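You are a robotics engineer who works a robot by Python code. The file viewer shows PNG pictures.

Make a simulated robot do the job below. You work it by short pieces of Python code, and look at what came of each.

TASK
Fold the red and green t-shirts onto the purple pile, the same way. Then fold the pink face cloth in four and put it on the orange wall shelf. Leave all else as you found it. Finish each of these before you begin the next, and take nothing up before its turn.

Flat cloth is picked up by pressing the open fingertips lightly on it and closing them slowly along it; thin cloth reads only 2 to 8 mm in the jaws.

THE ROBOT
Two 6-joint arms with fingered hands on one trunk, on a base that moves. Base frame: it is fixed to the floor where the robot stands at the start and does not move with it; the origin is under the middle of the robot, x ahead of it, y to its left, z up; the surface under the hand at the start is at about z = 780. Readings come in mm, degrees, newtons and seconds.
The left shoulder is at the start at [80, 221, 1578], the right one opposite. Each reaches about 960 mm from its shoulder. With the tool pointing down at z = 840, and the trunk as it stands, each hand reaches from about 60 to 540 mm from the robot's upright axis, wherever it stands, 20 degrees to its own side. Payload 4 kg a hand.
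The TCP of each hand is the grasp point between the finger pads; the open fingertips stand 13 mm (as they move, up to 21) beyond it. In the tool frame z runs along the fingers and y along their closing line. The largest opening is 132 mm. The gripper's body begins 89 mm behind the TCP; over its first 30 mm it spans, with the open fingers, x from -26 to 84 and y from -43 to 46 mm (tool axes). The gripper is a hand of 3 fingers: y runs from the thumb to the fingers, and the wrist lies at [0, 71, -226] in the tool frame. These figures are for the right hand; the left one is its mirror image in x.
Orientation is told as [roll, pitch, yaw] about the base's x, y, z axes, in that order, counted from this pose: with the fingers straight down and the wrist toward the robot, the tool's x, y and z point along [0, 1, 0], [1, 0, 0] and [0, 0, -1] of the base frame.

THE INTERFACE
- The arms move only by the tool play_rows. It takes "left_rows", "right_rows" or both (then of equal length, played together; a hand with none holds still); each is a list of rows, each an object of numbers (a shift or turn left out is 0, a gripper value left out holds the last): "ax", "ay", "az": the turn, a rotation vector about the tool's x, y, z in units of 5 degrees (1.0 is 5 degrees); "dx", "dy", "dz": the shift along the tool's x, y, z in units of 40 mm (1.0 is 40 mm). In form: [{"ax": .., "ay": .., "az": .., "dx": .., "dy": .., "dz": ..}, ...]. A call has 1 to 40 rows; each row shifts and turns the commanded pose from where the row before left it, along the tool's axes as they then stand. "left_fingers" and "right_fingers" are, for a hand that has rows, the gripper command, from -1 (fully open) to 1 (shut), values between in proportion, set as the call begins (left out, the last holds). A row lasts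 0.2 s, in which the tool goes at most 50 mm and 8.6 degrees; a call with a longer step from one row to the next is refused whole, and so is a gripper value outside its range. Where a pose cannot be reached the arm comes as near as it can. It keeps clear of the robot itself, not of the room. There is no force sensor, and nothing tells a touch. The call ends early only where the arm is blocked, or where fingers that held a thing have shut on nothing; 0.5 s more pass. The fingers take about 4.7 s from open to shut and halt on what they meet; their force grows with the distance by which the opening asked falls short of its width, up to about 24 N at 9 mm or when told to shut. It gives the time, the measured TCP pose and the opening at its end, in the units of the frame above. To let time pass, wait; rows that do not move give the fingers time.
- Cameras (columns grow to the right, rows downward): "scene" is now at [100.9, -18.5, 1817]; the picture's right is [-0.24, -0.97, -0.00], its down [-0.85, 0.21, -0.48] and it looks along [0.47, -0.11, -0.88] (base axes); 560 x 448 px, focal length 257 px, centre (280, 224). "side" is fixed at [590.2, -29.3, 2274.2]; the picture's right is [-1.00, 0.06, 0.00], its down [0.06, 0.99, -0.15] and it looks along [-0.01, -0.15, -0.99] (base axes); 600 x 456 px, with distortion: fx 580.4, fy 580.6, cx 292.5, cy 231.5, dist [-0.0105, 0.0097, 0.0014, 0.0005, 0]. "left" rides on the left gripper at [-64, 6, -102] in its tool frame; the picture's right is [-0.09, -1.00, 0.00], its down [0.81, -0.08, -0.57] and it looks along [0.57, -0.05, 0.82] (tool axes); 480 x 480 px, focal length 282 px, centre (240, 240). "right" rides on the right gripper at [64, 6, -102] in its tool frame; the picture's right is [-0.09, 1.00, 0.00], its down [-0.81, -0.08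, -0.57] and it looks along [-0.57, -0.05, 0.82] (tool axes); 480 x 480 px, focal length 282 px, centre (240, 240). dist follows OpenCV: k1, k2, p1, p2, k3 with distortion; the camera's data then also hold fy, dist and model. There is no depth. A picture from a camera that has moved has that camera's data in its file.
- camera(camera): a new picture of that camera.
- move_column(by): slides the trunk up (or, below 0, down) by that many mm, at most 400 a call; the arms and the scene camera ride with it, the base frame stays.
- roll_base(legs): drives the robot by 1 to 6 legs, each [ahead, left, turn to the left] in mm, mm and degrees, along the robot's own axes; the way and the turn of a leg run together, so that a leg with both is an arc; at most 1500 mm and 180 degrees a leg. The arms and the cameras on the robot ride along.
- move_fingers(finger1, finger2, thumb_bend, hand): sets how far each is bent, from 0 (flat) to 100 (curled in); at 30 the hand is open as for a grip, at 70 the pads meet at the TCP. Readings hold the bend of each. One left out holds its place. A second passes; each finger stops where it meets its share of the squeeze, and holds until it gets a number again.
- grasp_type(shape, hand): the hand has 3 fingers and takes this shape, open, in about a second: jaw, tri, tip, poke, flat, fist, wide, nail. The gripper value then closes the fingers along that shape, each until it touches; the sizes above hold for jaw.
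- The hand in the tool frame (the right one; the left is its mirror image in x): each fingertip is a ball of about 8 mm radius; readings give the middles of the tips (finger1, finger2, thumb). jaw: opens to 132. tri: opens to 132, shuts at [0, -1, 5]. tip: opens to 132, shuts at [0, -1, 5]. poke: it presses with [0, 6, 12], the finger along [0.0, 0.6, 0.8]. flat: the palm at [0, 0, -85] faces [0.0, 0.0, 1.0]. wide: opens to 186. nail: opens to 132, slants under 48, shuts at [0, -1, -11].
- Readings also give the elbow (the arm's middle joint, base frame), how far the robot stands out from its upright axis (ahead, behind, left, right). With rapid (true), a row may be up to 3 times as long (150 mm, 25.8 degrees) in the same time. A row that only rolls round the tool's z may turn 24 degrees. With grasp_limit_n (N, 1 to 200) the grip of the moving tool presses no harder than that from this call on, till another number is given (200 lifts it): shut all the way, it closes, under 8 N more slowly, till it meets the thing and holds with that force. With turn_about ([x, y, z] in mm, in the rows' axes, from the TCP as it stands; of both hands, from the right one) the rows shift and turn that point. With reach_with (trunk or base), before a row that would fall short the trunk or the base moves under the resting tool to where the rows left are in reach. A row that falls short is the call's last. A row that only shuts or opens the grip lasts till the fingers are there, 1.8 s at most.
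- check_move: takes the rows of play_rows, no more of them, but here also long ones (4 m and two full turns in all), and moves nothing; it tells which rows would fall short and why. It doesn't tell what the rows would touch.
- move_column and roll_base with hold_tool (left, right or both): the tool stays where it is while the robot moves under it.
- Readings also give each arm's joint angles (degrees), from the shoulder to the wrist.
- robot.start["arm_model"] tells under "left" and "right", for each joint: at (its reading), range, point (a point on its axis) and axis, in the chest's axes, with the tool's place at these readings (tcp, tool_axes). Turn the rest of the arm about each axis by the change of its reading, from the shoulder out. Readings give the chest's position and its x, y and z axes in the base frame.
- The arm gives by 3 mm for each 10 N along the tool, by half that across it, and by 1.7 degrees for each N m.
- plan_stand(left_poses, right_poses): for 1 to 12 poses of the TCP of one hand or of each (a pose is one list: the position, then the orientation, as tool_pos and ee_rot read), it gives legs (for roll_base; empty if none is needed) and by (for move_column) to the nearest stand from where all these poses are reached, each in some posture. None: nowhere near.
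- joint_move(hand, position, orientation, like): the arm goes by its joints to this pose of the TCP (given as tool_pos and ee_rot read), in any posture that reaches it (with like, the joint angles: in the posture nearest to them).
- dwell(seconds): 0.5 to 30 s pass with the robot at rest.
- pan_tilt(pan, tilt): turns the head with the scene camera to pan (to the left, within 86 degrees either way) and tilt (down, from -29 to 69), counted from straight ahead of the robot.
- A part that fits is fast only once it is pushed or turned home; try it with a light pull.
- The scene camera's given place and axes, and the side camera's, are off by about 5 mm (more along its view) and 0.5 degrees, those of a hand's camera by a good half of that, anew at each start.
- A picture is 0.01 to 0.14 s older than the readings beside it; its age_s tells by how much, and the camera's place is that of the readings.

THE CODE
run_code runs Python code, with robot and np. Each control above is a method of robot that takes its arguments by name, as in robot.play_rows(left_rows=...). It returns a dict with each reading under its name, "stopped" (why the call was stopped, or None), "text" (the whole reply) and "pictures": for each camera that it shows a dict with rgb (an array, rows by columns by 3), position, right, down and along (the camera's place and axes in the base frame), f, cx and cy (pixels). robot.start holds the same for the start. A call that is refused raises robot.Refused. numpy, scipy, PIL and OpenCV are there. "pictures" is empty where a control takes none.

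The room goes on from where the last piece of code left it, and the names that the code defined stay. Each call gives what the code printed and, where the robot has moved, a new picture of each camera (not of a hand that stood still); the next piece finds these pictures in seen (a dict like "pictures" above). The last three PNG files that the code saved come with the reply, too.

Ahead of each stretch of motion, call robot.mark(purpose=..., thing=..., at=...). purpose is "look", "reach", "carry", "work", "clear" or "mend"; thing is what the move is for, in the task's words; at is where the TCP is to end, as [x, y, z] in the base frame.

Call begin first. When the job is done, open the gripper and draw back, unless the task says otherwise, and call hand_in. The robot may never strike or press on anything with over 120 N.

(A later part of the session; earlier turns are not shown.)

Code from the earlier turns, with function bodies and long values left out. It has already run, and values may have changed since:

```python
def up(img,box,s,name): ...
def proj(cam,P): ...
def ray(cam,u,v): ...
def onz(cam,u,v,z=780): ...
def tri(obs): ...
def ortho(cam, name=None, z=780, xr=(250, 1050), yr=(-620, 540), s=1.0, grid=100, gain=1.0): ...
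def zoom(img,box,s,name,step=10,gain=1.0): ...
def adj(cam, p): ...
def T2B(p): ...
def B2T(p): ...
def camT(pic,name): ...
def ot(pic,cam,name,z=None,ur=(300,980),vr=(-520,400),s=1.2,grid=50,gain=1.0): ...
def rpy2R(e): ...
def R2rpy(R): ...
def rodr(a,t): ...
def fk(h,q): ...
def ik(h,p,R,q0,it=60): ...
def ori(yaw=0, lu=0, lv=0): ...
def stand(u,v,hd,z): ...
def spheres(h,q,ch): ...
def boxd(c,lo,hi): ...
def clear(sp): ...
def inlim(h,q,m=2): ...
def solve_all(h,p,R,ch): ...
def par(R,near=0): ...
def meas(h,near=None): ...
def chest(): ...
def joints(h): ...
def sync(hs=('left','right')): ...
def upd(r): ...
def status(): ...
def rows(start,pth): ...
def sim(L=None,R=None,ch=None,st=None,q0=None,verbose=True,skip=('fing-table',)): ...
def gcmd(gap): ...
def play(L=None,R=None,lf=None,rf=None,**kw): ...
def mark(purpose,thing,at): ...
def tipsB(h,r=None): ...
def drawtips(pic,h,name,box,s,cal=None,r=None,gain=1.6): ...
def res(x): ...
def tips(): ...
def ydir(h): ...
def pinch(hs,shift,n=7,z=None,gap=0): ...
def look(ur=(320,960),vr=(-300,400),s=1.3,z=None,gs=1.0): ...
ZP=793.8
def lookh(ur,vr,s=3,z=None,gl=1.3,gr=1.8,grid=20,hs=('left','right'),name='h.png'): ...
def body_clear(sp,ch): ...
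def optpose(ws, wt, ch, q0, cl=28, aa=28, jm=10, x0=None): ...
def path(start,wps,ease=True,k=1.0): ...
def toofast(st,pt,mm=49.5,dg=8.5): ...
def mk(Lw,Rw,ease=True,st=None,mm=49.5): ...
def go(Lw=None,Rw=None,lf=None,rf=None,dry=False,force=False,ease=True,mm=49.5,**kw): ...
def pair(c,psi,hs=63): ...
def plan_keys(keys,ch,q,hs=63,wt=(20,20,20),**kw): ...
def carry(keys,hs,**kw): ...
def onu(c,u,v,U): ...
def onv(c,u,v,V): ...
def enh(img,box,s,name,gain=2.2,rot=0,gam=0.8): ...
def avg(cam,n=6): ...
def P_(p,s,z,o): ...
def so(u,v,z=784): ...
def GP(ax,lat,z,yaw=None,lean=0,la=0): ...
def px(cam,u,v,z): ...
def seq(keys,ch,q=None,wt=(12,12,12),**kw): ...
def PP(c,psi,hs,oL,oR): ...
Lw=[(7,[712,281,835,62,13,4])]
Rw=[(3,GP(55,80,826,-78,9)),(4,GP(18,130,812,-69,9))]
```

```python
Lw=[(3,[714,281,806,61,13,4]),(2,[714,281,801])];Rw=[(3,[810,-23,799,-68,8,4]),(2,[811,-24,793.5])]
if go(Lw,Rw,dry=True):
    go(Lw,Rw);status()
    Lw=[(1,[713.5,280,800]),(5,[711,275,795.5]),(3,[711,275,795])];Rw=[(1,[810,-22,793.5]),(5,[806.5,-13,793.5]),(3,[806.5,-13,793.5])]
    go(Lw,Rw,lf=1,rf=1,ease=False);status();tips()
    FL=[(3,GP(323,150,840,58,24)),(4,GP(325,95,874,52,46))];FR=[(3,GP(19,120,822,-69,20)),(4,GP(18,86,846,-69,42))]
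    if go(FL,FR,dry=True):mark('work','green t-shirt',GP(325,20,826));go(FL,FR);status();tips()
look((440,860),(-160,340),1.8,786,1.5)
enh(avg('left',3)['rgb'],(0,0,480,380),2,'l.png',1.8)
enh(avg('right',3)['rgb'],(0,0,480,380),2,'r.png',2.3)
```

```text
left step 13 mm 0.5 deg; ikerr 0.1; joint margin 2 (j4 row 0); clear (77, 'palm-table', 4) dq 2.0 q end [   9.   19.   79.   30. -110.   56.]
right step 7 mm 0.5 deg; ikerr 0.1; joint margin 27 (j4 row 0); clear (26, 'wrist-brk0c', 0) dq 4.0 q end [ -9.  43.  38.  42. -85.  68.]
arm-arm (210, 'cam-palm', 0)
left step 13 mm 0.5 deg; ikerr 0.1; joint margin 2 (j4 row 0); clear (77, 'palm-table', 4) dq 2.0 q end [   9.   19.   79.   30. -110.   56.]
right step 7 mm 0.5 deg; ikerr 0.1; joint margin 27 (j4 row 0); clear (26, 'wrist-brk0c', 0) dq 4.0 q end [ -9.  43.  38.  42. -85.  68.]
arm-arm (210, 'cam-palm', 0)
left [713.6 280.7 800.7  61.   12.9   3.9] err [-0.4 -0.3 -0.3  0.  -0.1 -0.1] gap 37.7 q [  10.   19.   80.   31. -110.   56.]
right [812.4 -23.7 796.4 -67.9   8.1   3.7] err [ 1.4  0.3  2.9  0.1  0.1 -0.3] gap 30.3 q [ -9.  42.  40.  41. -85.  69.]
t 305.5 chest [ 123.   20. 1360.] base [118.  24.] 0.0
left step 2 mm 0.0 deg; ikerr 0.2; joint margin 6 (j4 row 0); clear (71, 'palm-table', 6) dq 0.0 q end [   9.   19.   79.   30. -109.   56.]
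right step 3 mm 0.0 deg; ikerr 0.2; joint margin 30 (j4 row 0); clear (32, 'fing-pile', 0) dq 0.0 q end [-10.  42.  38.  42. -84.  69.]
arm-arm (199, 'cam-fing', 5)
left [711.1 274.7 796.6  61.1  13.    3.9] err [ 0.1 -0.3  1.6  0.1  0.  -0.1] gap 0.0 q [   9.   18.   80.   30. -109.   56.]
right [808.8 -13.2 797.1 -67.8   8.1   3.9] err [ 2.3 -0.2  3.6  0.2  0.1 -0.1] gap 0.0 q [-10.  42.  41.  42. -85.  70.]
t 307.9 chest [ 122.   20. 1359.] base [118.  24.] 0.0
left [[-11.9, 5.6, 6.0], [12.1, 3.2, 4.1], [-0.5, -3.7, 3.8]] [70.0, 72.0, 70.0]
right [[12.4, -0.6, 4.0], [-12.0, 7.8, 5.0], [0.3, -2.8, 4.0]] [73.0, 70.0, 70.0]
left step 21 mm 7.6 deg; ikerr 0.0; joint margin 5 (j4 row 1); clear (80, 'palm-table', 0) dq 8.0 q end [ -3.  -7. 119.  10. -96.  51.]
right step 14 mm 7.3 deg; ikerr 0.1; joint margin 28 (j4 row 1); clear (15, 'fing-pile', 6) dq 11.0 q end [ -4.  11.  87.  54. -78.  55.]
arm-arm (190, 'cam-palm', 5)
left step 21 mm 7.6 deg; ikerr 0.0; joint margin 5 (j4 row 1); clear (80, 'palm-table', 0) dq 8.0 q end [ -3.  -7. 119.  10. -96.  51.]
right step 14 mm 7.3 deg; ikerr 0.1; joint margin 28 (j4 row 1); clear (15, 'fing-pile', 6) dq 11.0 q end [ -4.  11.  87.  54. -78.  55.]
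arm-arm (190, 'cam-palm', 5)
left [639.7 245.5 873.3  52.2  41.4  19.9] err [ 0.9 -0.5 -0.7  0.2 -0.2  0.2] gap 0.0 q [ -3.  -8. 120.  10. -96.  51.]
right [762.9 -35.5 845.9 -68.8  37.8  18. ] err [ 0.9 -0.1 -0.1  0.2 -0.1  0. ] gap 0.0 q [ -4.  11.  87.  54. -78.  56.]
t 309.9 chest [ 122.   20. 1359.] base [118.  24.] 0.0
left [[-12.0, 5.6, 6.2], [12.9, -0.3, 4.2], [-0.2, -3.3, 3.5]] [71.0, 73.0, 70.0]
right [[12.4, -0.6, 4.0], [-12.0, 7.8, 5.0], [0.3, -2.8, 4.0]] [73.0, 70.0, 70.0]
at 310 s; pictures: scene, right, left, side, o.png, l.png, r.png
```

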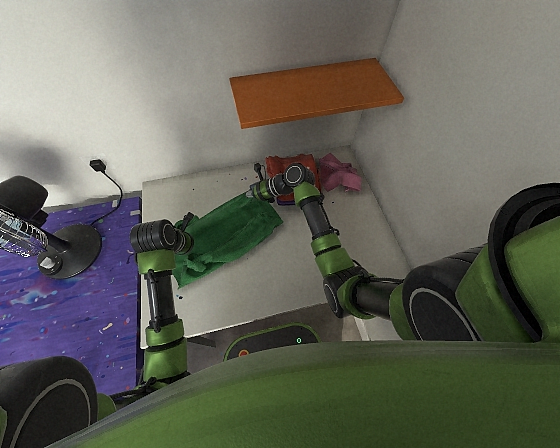

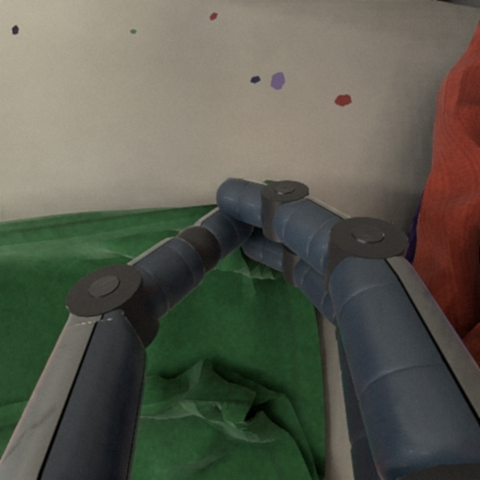

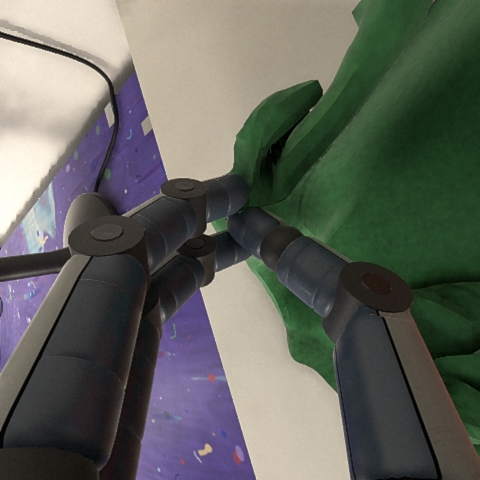

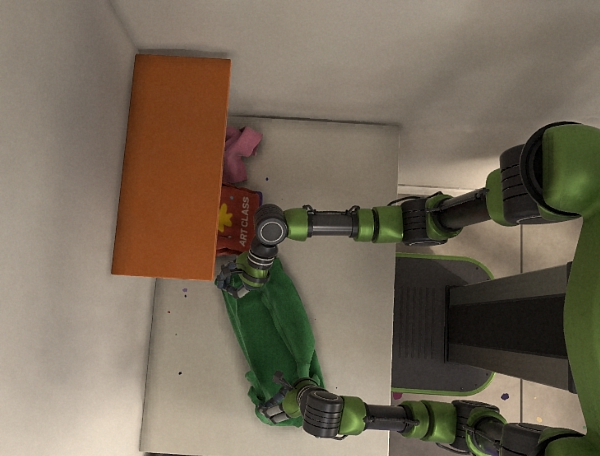

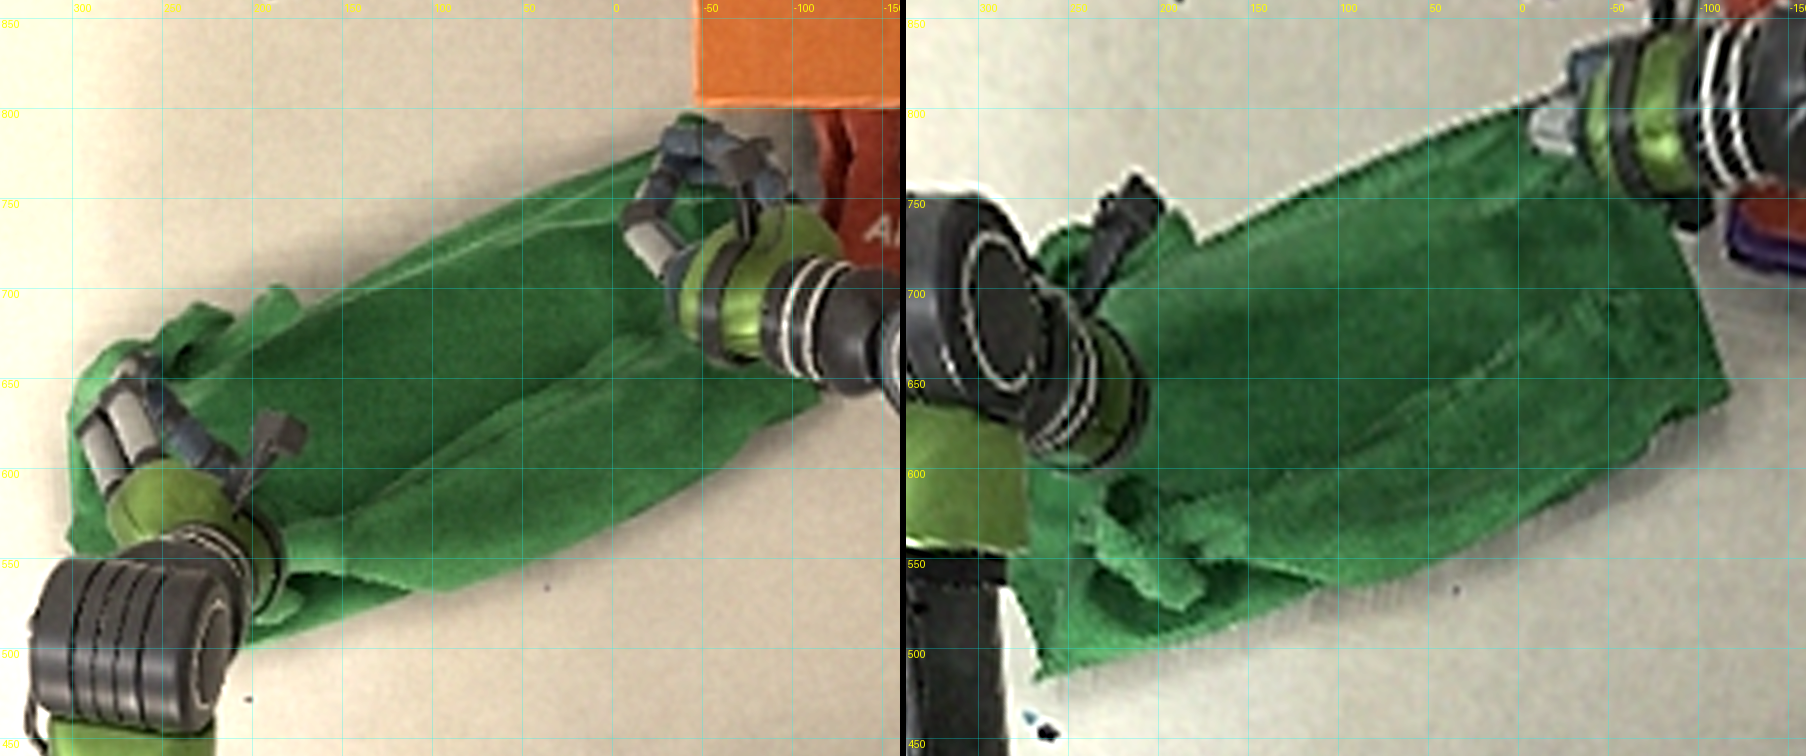

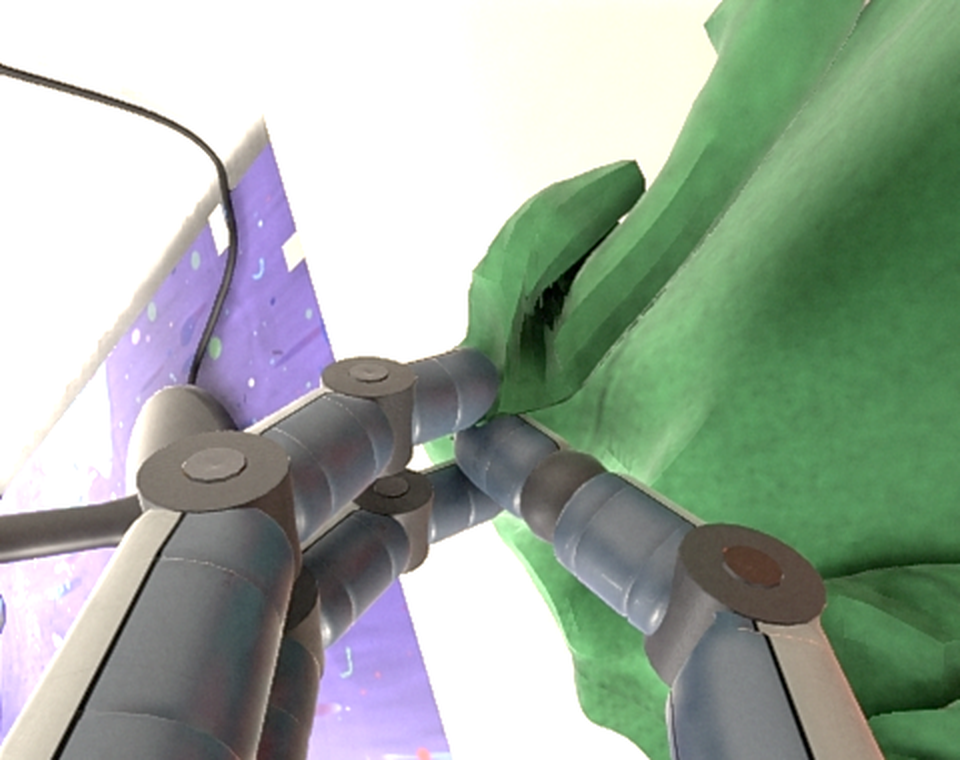

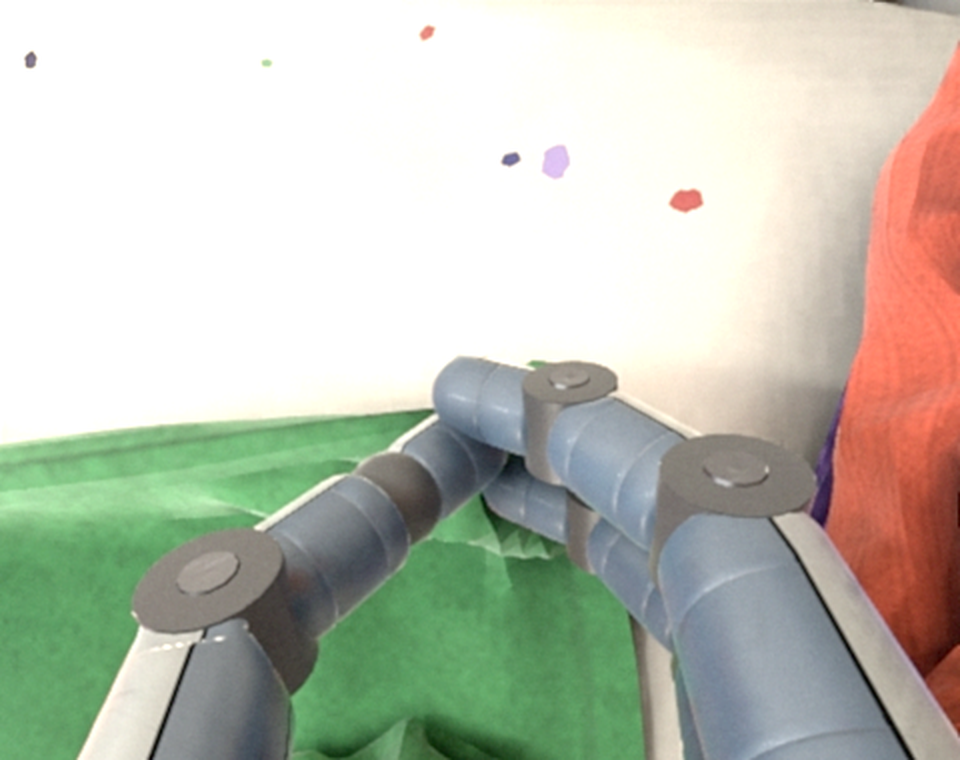

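```python
FL=[(3,GP(326,55,862,50,60)),(3,GP(326,24,838,48,68))];FR=[(3,GP(19,56,840,-69,46,-14)),(3,GP(19,36,824,-69,48,-20))]
if go(FL,FR,dry=True):go(FL,FR);status();tips()
look((440,860),(-160,340),1.8,786,1.5)
enh(avg('left',3)['rgb'],(0,0,480,380),2,'l.png',1.8)
enh(avg('right',3)['rgb'],(0,0,480,380),2,'r.png',2.3)
```

```text
left step 17 mm 6.0 deg; ikerr 0.0; joint margin 23 (j4 row 0); clear (54, 'palm-table', 5) dq 9.0 q end [-22. -26. 119. -13. -62.  64.]
right step 13 mm 6.2 deg; ikerr 0.1; joint margin 39 (j4 row 0); clear (4, 'fing-pile', 4) dq 5.0 q end [-11.  -3.  99.  38. -60.  53.]
arm-arm (143, 'cam-palm', 5)
left step 17 mm 6.0 deg; ikerr 0.0; joint margin 23 (j4 row 0); clear (54, 'palm-table', 5) dq 9.0 q end [-22. -26. 119. -13. -62.  64.]
right step 13 mm 6.2 deg; ikerr 0.1; joint margin 39 (j4 row 0); clear (4, 'fing-pile', 4) dq 5.0 q end [-11.  -3.  99.  38. -60.  53.]
arm-arm (143, 'cam-palm', 5)
left [574.5 215.8 837.9  47.9  61.7  29. ] err [ 0.3 -0.7 -0.1 -0.1  0.2 -0.1] gap 0.0 q [-22. -26. 119. -13. -61.  64.]
right [717.  -55.9 823.7 -68.9  52.2   2.7] err [ 0.5 -0.  -0.3  0.1  0.2  0.2] gap 0.0 q [-11.  -3.  99.  38. -60.  53.]
t 311.9 chest [ 121.   20. 1359.] base [118.  24.] 0.0
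left [[-12.0, 5.6, 6.2], [12.9, -0.3, 4.2], [-0.2, -3.3, 3.5]] [71.0, 73.0, 70.0]
right [[12.4, -0.6, 4.0], [-12.0, 7.8, 5.0], [0.3, -2.8, 4.0]] [73.0, 70.0, 70.0]
at 315 s; pictures: scene, right, left, side, o.png, l.png, r.png
```

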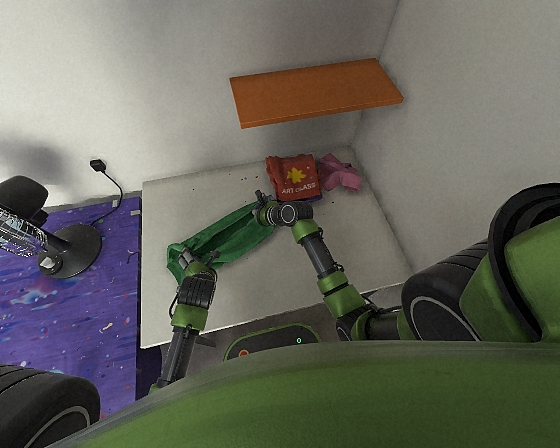

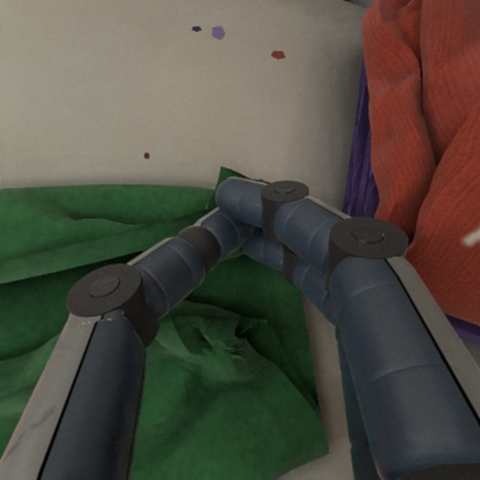

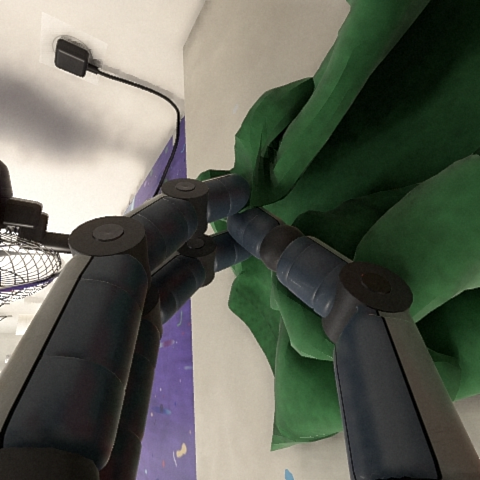

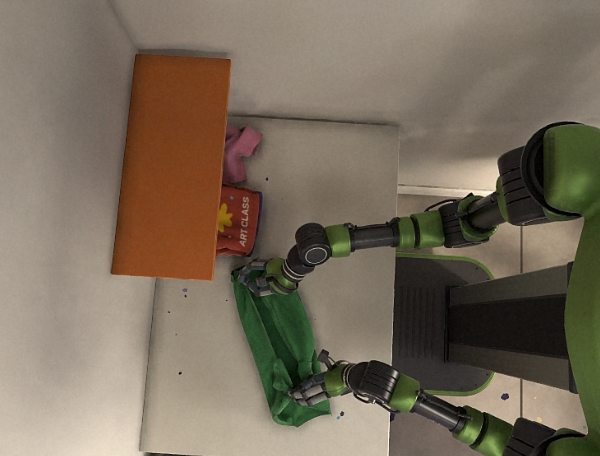

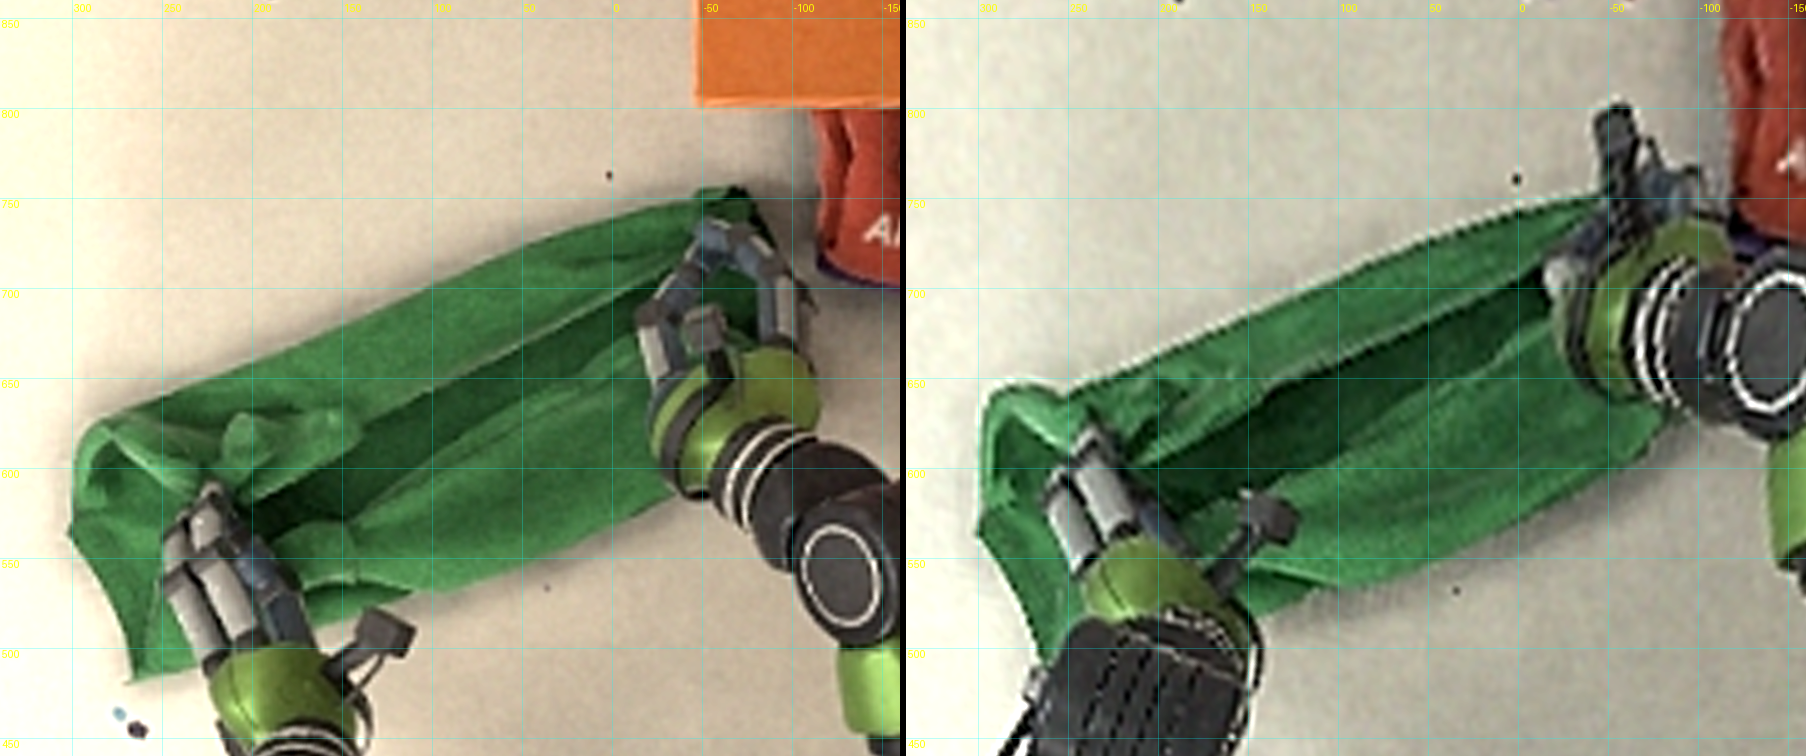

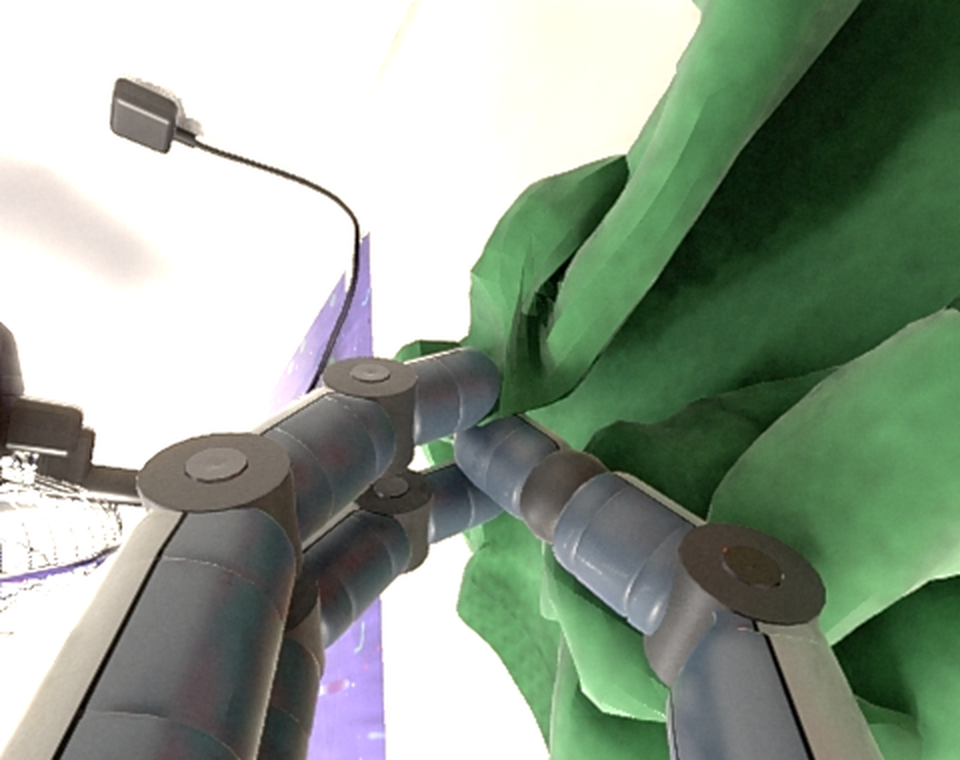

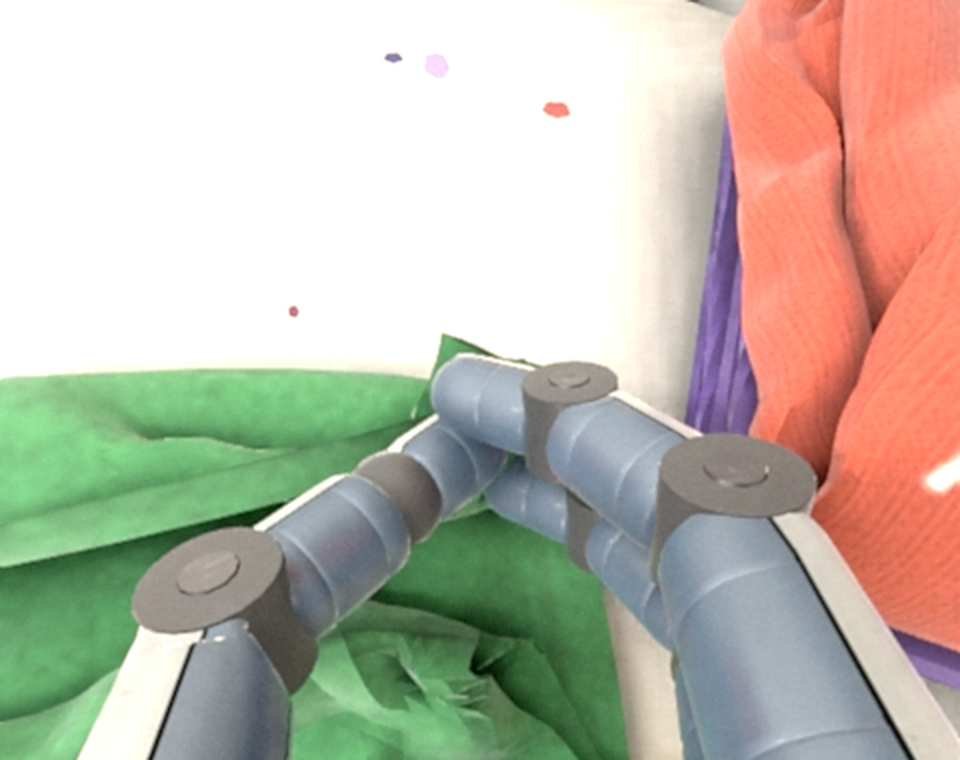

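```python
go([(3,GP(326,3,838,48,66))],[(3,GP(20,33,818,-69,46,-22))])
mark('clear','green t-shirt',GP(200,-30,900))
FL=[(4,GP(326,-2,850,48,64)),(3,GP(322,-22,868,52,58)),(7,GP(250,-10,915,85,25))]
FR=[(4,GP(21,28,817,-69,46,-22)),(3,GP(25,8,842,-70,42,-20)),(7,GP(15,-40,885,-82,12,-5))]
if go(FL,FR,dry=True):go(FL,FR,lf=gcmd(30),rf=gcmd(26));status()
look((440,860),(-160,340),1.8,786,1.5)
enh(avg('left',3)['rgb'],(0,0,480,480),2,'l.png',1.8)
enh(avg('right',3)['rgb'],(0,0,480,480),2,'r.png',2.3)
```

```text
left step 10 mm 1.0 deg; ikerr 0.1; joint margin 27 (j2 row 2); clear (55, 'palm-table', 0) dq 2.0 q end [-25. -28. 120. -13. -64.  67.]
right step 3 mm 1.3 deg; ikerr 0.2; joint margin 49 (j2 row 0); clear (5, 'fing-pile', 0) dq 2.0 q end [-12.  -3.  98.  34. -60.  56.]
arm-arm (140, 'cam-palm', 2)
left step 15 mm 8.1 deg; ikerr 0.2; joint margin 15 (j2 row 10); clear (59, 'palm-table', 0) dq 6.0 q end [-15.  -6. 129.  24. -97. 101.]
right step 12 mm 6.2 deg; ikerr 0.2; joint margin 13 (j4 row 15); clear (7, 'fing-pile', 0) dq 6.0 q end [  -5.    8.  108.   41. -102.   96.]
arm-arm (130, 'cam-palm', 10)
left step 15 mm 8.1 deg; ikerr 0.2; joint margin 15 (j2 row 10); clear (59, 'palm-table', 0) dq 6.0 q end [-15.  -6. 129.  24. -97. 101.]
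right step 12 mm 6.2 deg; ikerr 0.2; joint margin 13 (j4 row 15); clear (7, 'fing-pile', 0) dq 6.0 q end [  -5.    8.  108.   41. -102.   96.]
arm-arm (130, 'cam-palm', 10)
left [576.2 131.9 914.8  84.9  22.6  10.6] err [ 0.3 -1.3 -0.2 -0.1 -0.  -0.1] gap 30.0 q [-16.  -7. 129.  24. -97. 101.]
right [650.  -92.8 884.7 -81.9  13.    0.7] err [ 0.5 -0.7 -0.3  0.1  0.   0.1] gap 27.0 q [  -5.    7.  109.   40. -102.   96.]
t 322.9 chest [ 122.   20. 1359.] base [118.  24.] 0.0
at 323 s; pictures: scene, right, left, side, o.png, l.png, r.png
```

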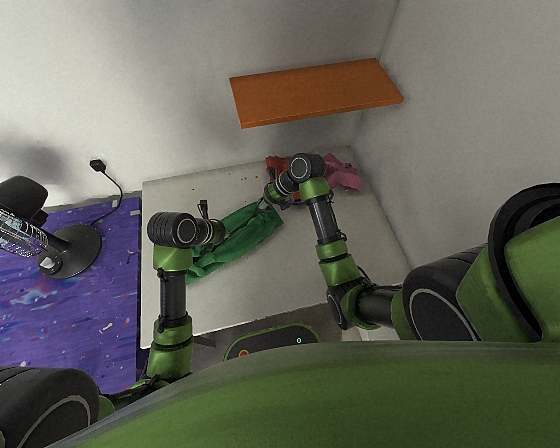

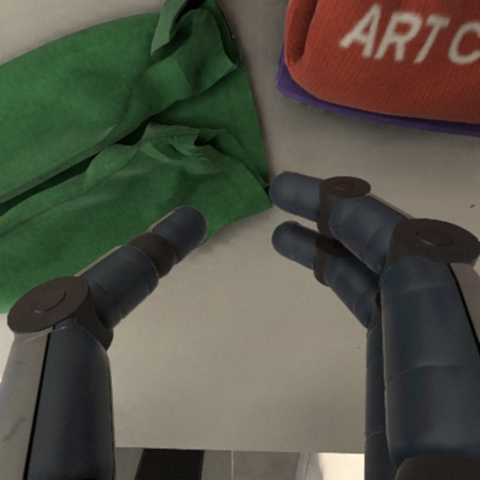

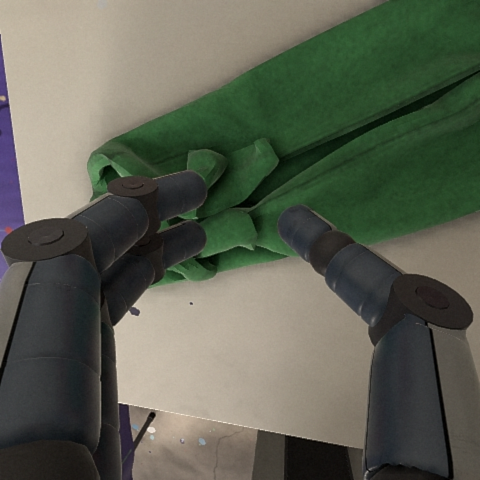

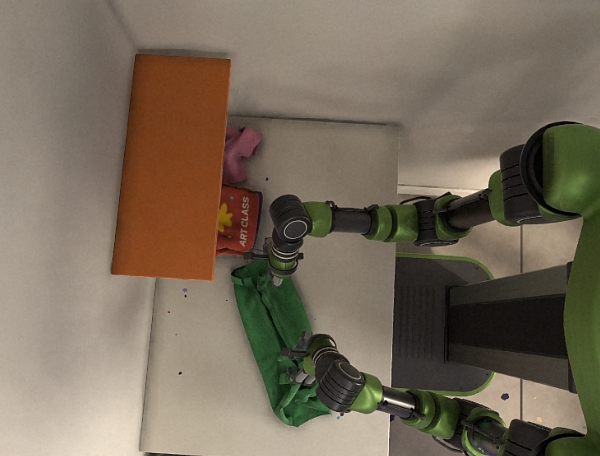

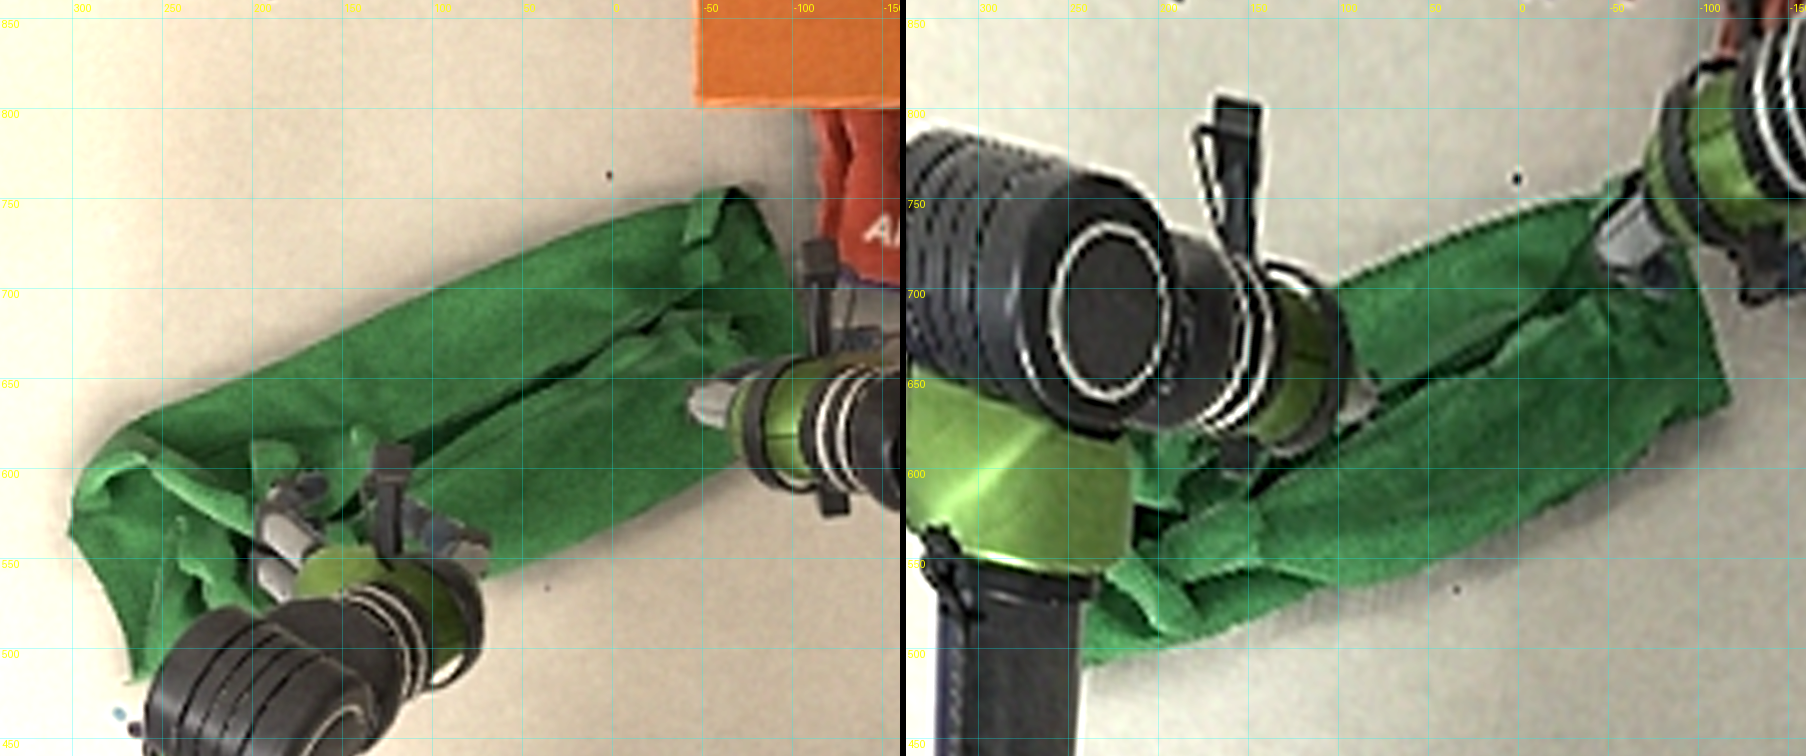

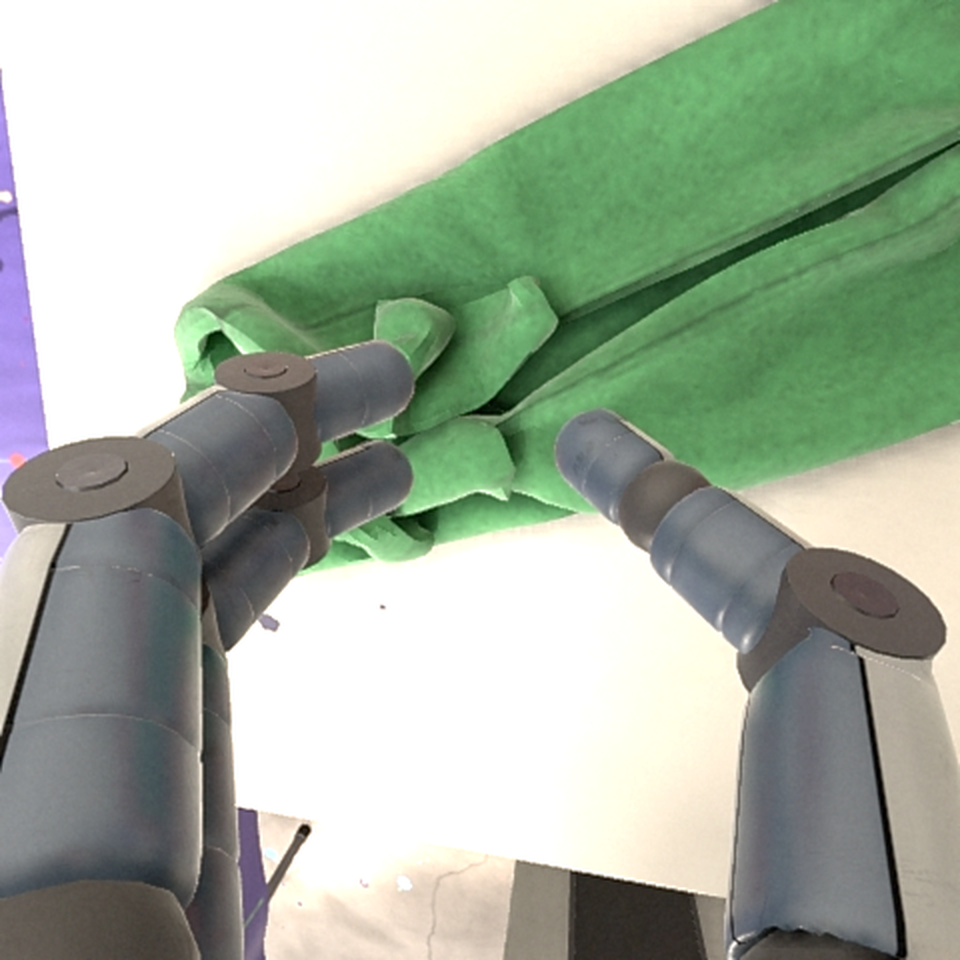

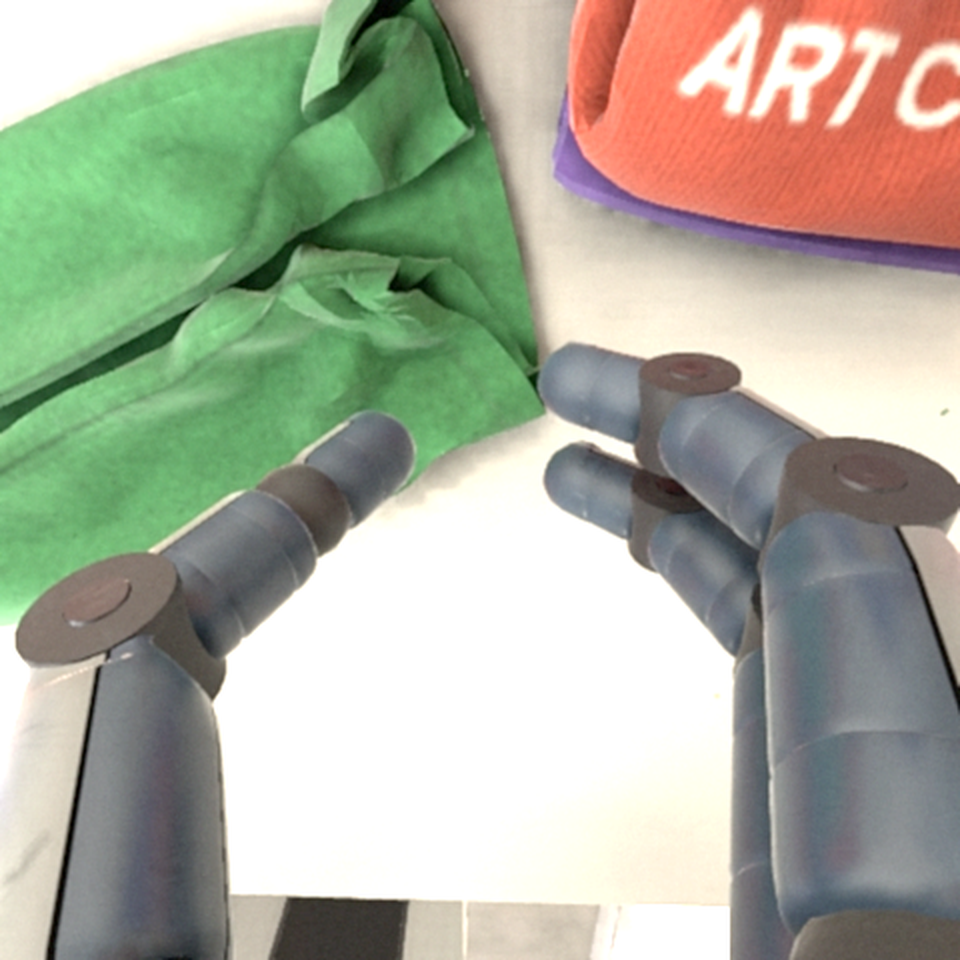

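```python
HK=[(GP(30,48,860,112,-5,-5),GP(25,-44,850,-92,5,0)),(GP(18,48,796,115,-6,-3),GP(18,-46,796,-92,5,0)),(GP(60,48,850,115,-6,-10),GP(60,-46,850,-92,5,-5)),(GP(130,52,922,115,-6,-18),GP(130,-42,922,-92,5,-12)),(GP(200,56,941,115,-6,-26),GP(200,-38,941,-92,5,-20)),(GP(272,60,918,115,-6,-36),GP(272,-34,918,-92,5,-30)),(GP(340,63,852,115,-6,-45),GP(340,-31,852,-92,5,-38))]
HW,q=seq(HK,chest(),wt=(10,10,10),aa=14,cl=12)
ot(avg('right',4),'right','b.png',790,(600,790),(-140,10),5,20,gain=2.2)
```

```text
[723. -41. 860. 112.  -3.  -7.] [642. -85. 850. -92.   5.   3.] 0.0 [-21.  26.  76.  37. -74. 133.] [ -4.   8. 102.  42. -96. 105.]
[728. -52. 796. 115.  -5.  -6.] [643. -92. 796. -93.   5.   3.] 0.0 [-22.  29.  61.  37. -64. 131.] [ -3.   6.  94.  43. -90.  98.]
[710. -14. 850. 115.  -1. -12.] [625. -54. 850. -92.   7.  -2.] 0.0 [-17.  20.  82.  41. -72. 132.] [-12.   5. 106.  36. -93. 109.]
[683.  51. 922. 115.   2. -19.] [598.  11. 922. -92.  10.  -9.] 0.0 [ -7.  14. 101.  50. -82. 133.] [-26.   8. 115.  24. -99. 123.]
[657. 116. 941. 115.   6. -26.] [572.  76. 941. -92.  13. -16.] 0.0 [  4.   8. 109.  61. -87. 127.] [ -40.   12.  114.   10. -100.  132.]
[630. 183. 918. 115.  10. -35.] [545. 143. 918. -92.  17. -25.] 0.0 [ 18.   2. 106.  76. -91. 114.] [-53.  16. 102.  -4. -96. 138.]
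[603. 246. 852. 115.  14. -43.] [518. 206. 852. -92.  21. -32.] 0.0 [ 31.   1.  91.  85. -99.  97.] [-63.  22.  81. -14. -86. 147.]
at 323 s; pictures: b.png
```

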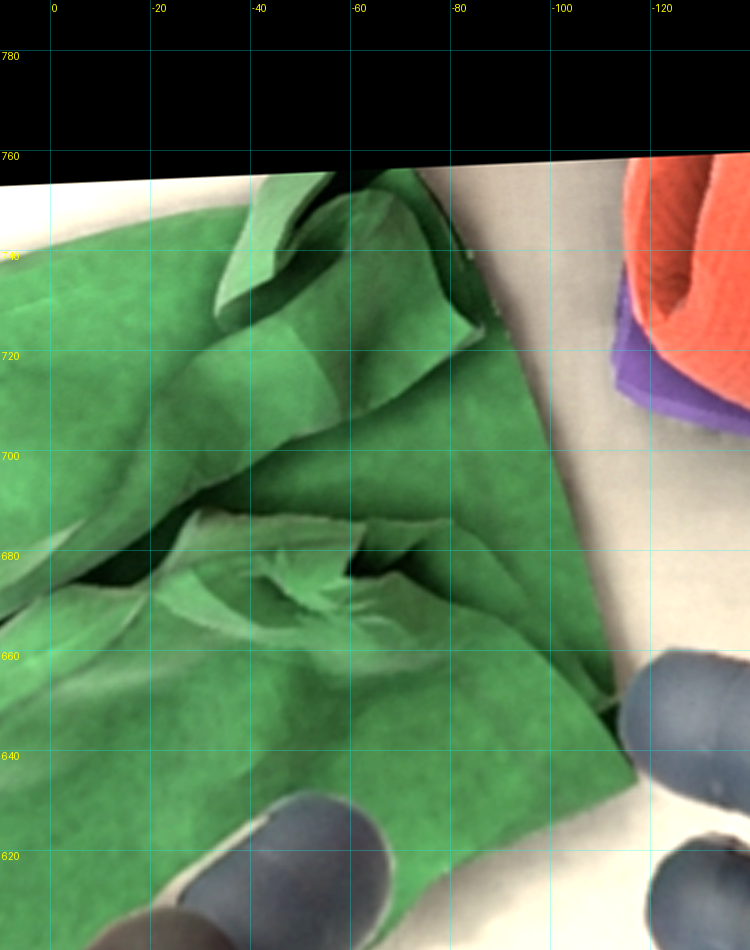

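```python
mark('reach','green t-shirt',[735,-49,796])
Lw=[(6,[700,-5,880,108,2,-4]),(4,[733,-46,835,114,-4,-6]),(3,[735,-49,803,115,-5,-5]),(2,[735,-49,794.5])]
Rw=[(6,[637,-92,850,-90,6,3]),(4,[634,-89,825,-91,5,3]),(3,[634,-88,801,-91,5,3]),(2,[634,-88,794.5])]
if go(Lw,Rw,dry=True):
    go(Lw,Rw,lf=gcmd(33),rf=gcmd(33));status()
    pinch(['left','right'],{'left':10,'right':-10},n=8,z=794.5);status();tips()
    mark('work','green t-shirt',GP(340,63,852))
    FL=[(4,GP(52,55,842,115,-6,-9)),(4,GP(110,56,905,115,-6,-16))];FR=[(4,GP(58,-47,842,-91,5,-4)),(4,GP(114,-45,905,-91,5,-10))]
    if go(FL,FR,dry=True):go(FL,FR);status();tips()
look((440,860),(-160,340),1.8,786,1.5)
enh(avg('left',3)['rgb'],(0,0,480,480),2,'l.png',1.8)
enh(avg('right',3)['rgb'],(0,0,480,480),2,'r.png',2.3)
```

```text
left step 43 mm 8.0 deg; ikerr 0.2; joint margin 18 (j4 row 0); clear (18, 'fing-pile', 12) dq 9.0 q end [-22.  31.  58.  36. -64. 130.]
right step 9 mm 2.6 deg; ikerr 0.1; joint margin 14 (j4 row 0); clear (26, 'cam-pile', 14) dq 2.0 q end [ -4.   5.  95.  43. -91.  97.]
arm-arm (19, 'palm-cam', 12)
left step 43 mm 8.0 deg; ikerr 0.2; joint margin 18 (j4 row 0); clear (18, 'fing-pile', 12) dq 9.0 q end [-22.  31.  58.  36. -64. 130.]
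right step 9 mm 2.6 deg; ikerr 0.1; joint margin 14 (j4 row 0); clear (26, 'cam-pile', 14) dq 2.0 q end [ -4.   5.  95.  43. -91.  97.]
arm-arm (19, 'palm-cam', 12)
left [735.5 -50.5 798.4 115.   -4.7  -4.7] err [ 0.5 -1.5  3.9 -0.   0.3  0.3] gap 32.9 q [-22.  30.  60.  35. -65. 131.]
right [633.9 -88.7 796.4 -90.5   5.3   3.2] err [-0.1 -0.7  1.9  0.5  0.3  0.2] gap 33.7 q [ -4.   5.  96.  43. -91.  97.]
t 326.4 chest [ 121.   20. 1360.] base [118.  24.] 0.0
left step 2 mm 0.0 deg; ikerr 0.1; joint margin 42 (j5 row 0); clear (20, 'fing-pile', 0) dq 0.0 q end [-21.  30.  61.  36. -65. 130.]
right step 2 mm 0.0 deg; ikerr 0.0; joint margin 25 (j4 row 0); clear (27, 'cam-pile', 0) dq 0.0 q end [ -5.   6.  95.  42. -90.  98.]
arm-arm (16, 'palm-cam', 3)
left [732.1 -41.2 797.4 115.   -5.   -4.9] err [ 1.3 -1.2  2.9 -0.  -0.   0.1] gap 1.5 q [-21.  29.  62.  36. -66. 131.]
right [635.  -78.8 796.  -90.6   5.4   3.3] err [ 0.9 -0.8  1.5  0.4  0.4  0.3] gap 0.0 q [ -5.   5.  96.  42. -90.  98.]
t 329.1 chest [ 122.   20. 1359.] base [118.  24.] 0.0
left [[-11.1, 6.7, 4.3], [11.9, 7.0, 5.4], [-0.1, -6.0, 3.0]] [71.0, 70.0, 73.0]
right [[11.7, 2.4, 6.2], [-12.2, 3.1, 4.7], [-0.4, -8.7, 2.5]] [71.0, 72.0, 68.0]
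left step 28 mm 2.3 deg; ikerr 0.2; joint margin 35 (j4 row 7); clear (30, 'fing-pile', 0) dq 6.0 q end [-10.  16.  96.  47. -80. 132.]
right step 28 mm 2.0 deg; ikerr 0.2; joint margin 17 (j4 row 7); clear (35, 'cam-pile', 0) dq 4.0 q end [-22.   7. 114.  27. -98. 120.]
arm-arm (14, 'palm-cam', 2)
left step 28 mm 2.3 deg; ikerr 0.2; joint margin 35 (j4 row 7); clear (30, 'fing-pile', 0) dq 6.0 q end [-10.  16.  96.  47. -80. 132.]
right step 28 mm 2.0 deg; ikerr 0.2; joint margin 17 (j4 row 7); clear (35, 'cam-pile', 0) dq 4.0 q end [-22.   7. 114.  27. -98. 120.]
arm-arm (14, 'palm-cam', 2)
left [695.4  34.1 904.9 115.    1.5 -16.8] err [-0.1 -0.8 -0.1 -0.   0.   0.3] gap 1.5 q [-10.  15.  97.  47. -80. 133.]
right [602.2  -4.7 905.  -90.7   9.1  -6.6] err [-0.4 -0.  -0.   0.3  0.3  0.3] gap 0.0 q [-23.   7. 114.  27. -98. 120.]
t 331.2 chest [ 122.   20. 1359.] base [118.  24.] 0.0
left [[-11.1, 6.7, 4.3], [11.9, 7.0, 5.4], [0.3, -5.6, 1.6]] [71.0, 70.0, 73.0]
right [[11.7, 2.4, 6.2], [-12.2, 3.1, 4.7], [-0.4, -8.7, 2.5]] [72.0, 72.0, 68.0]
at 331 s; pictures: scene, right, left, side, o.png, l.png, r.png
```

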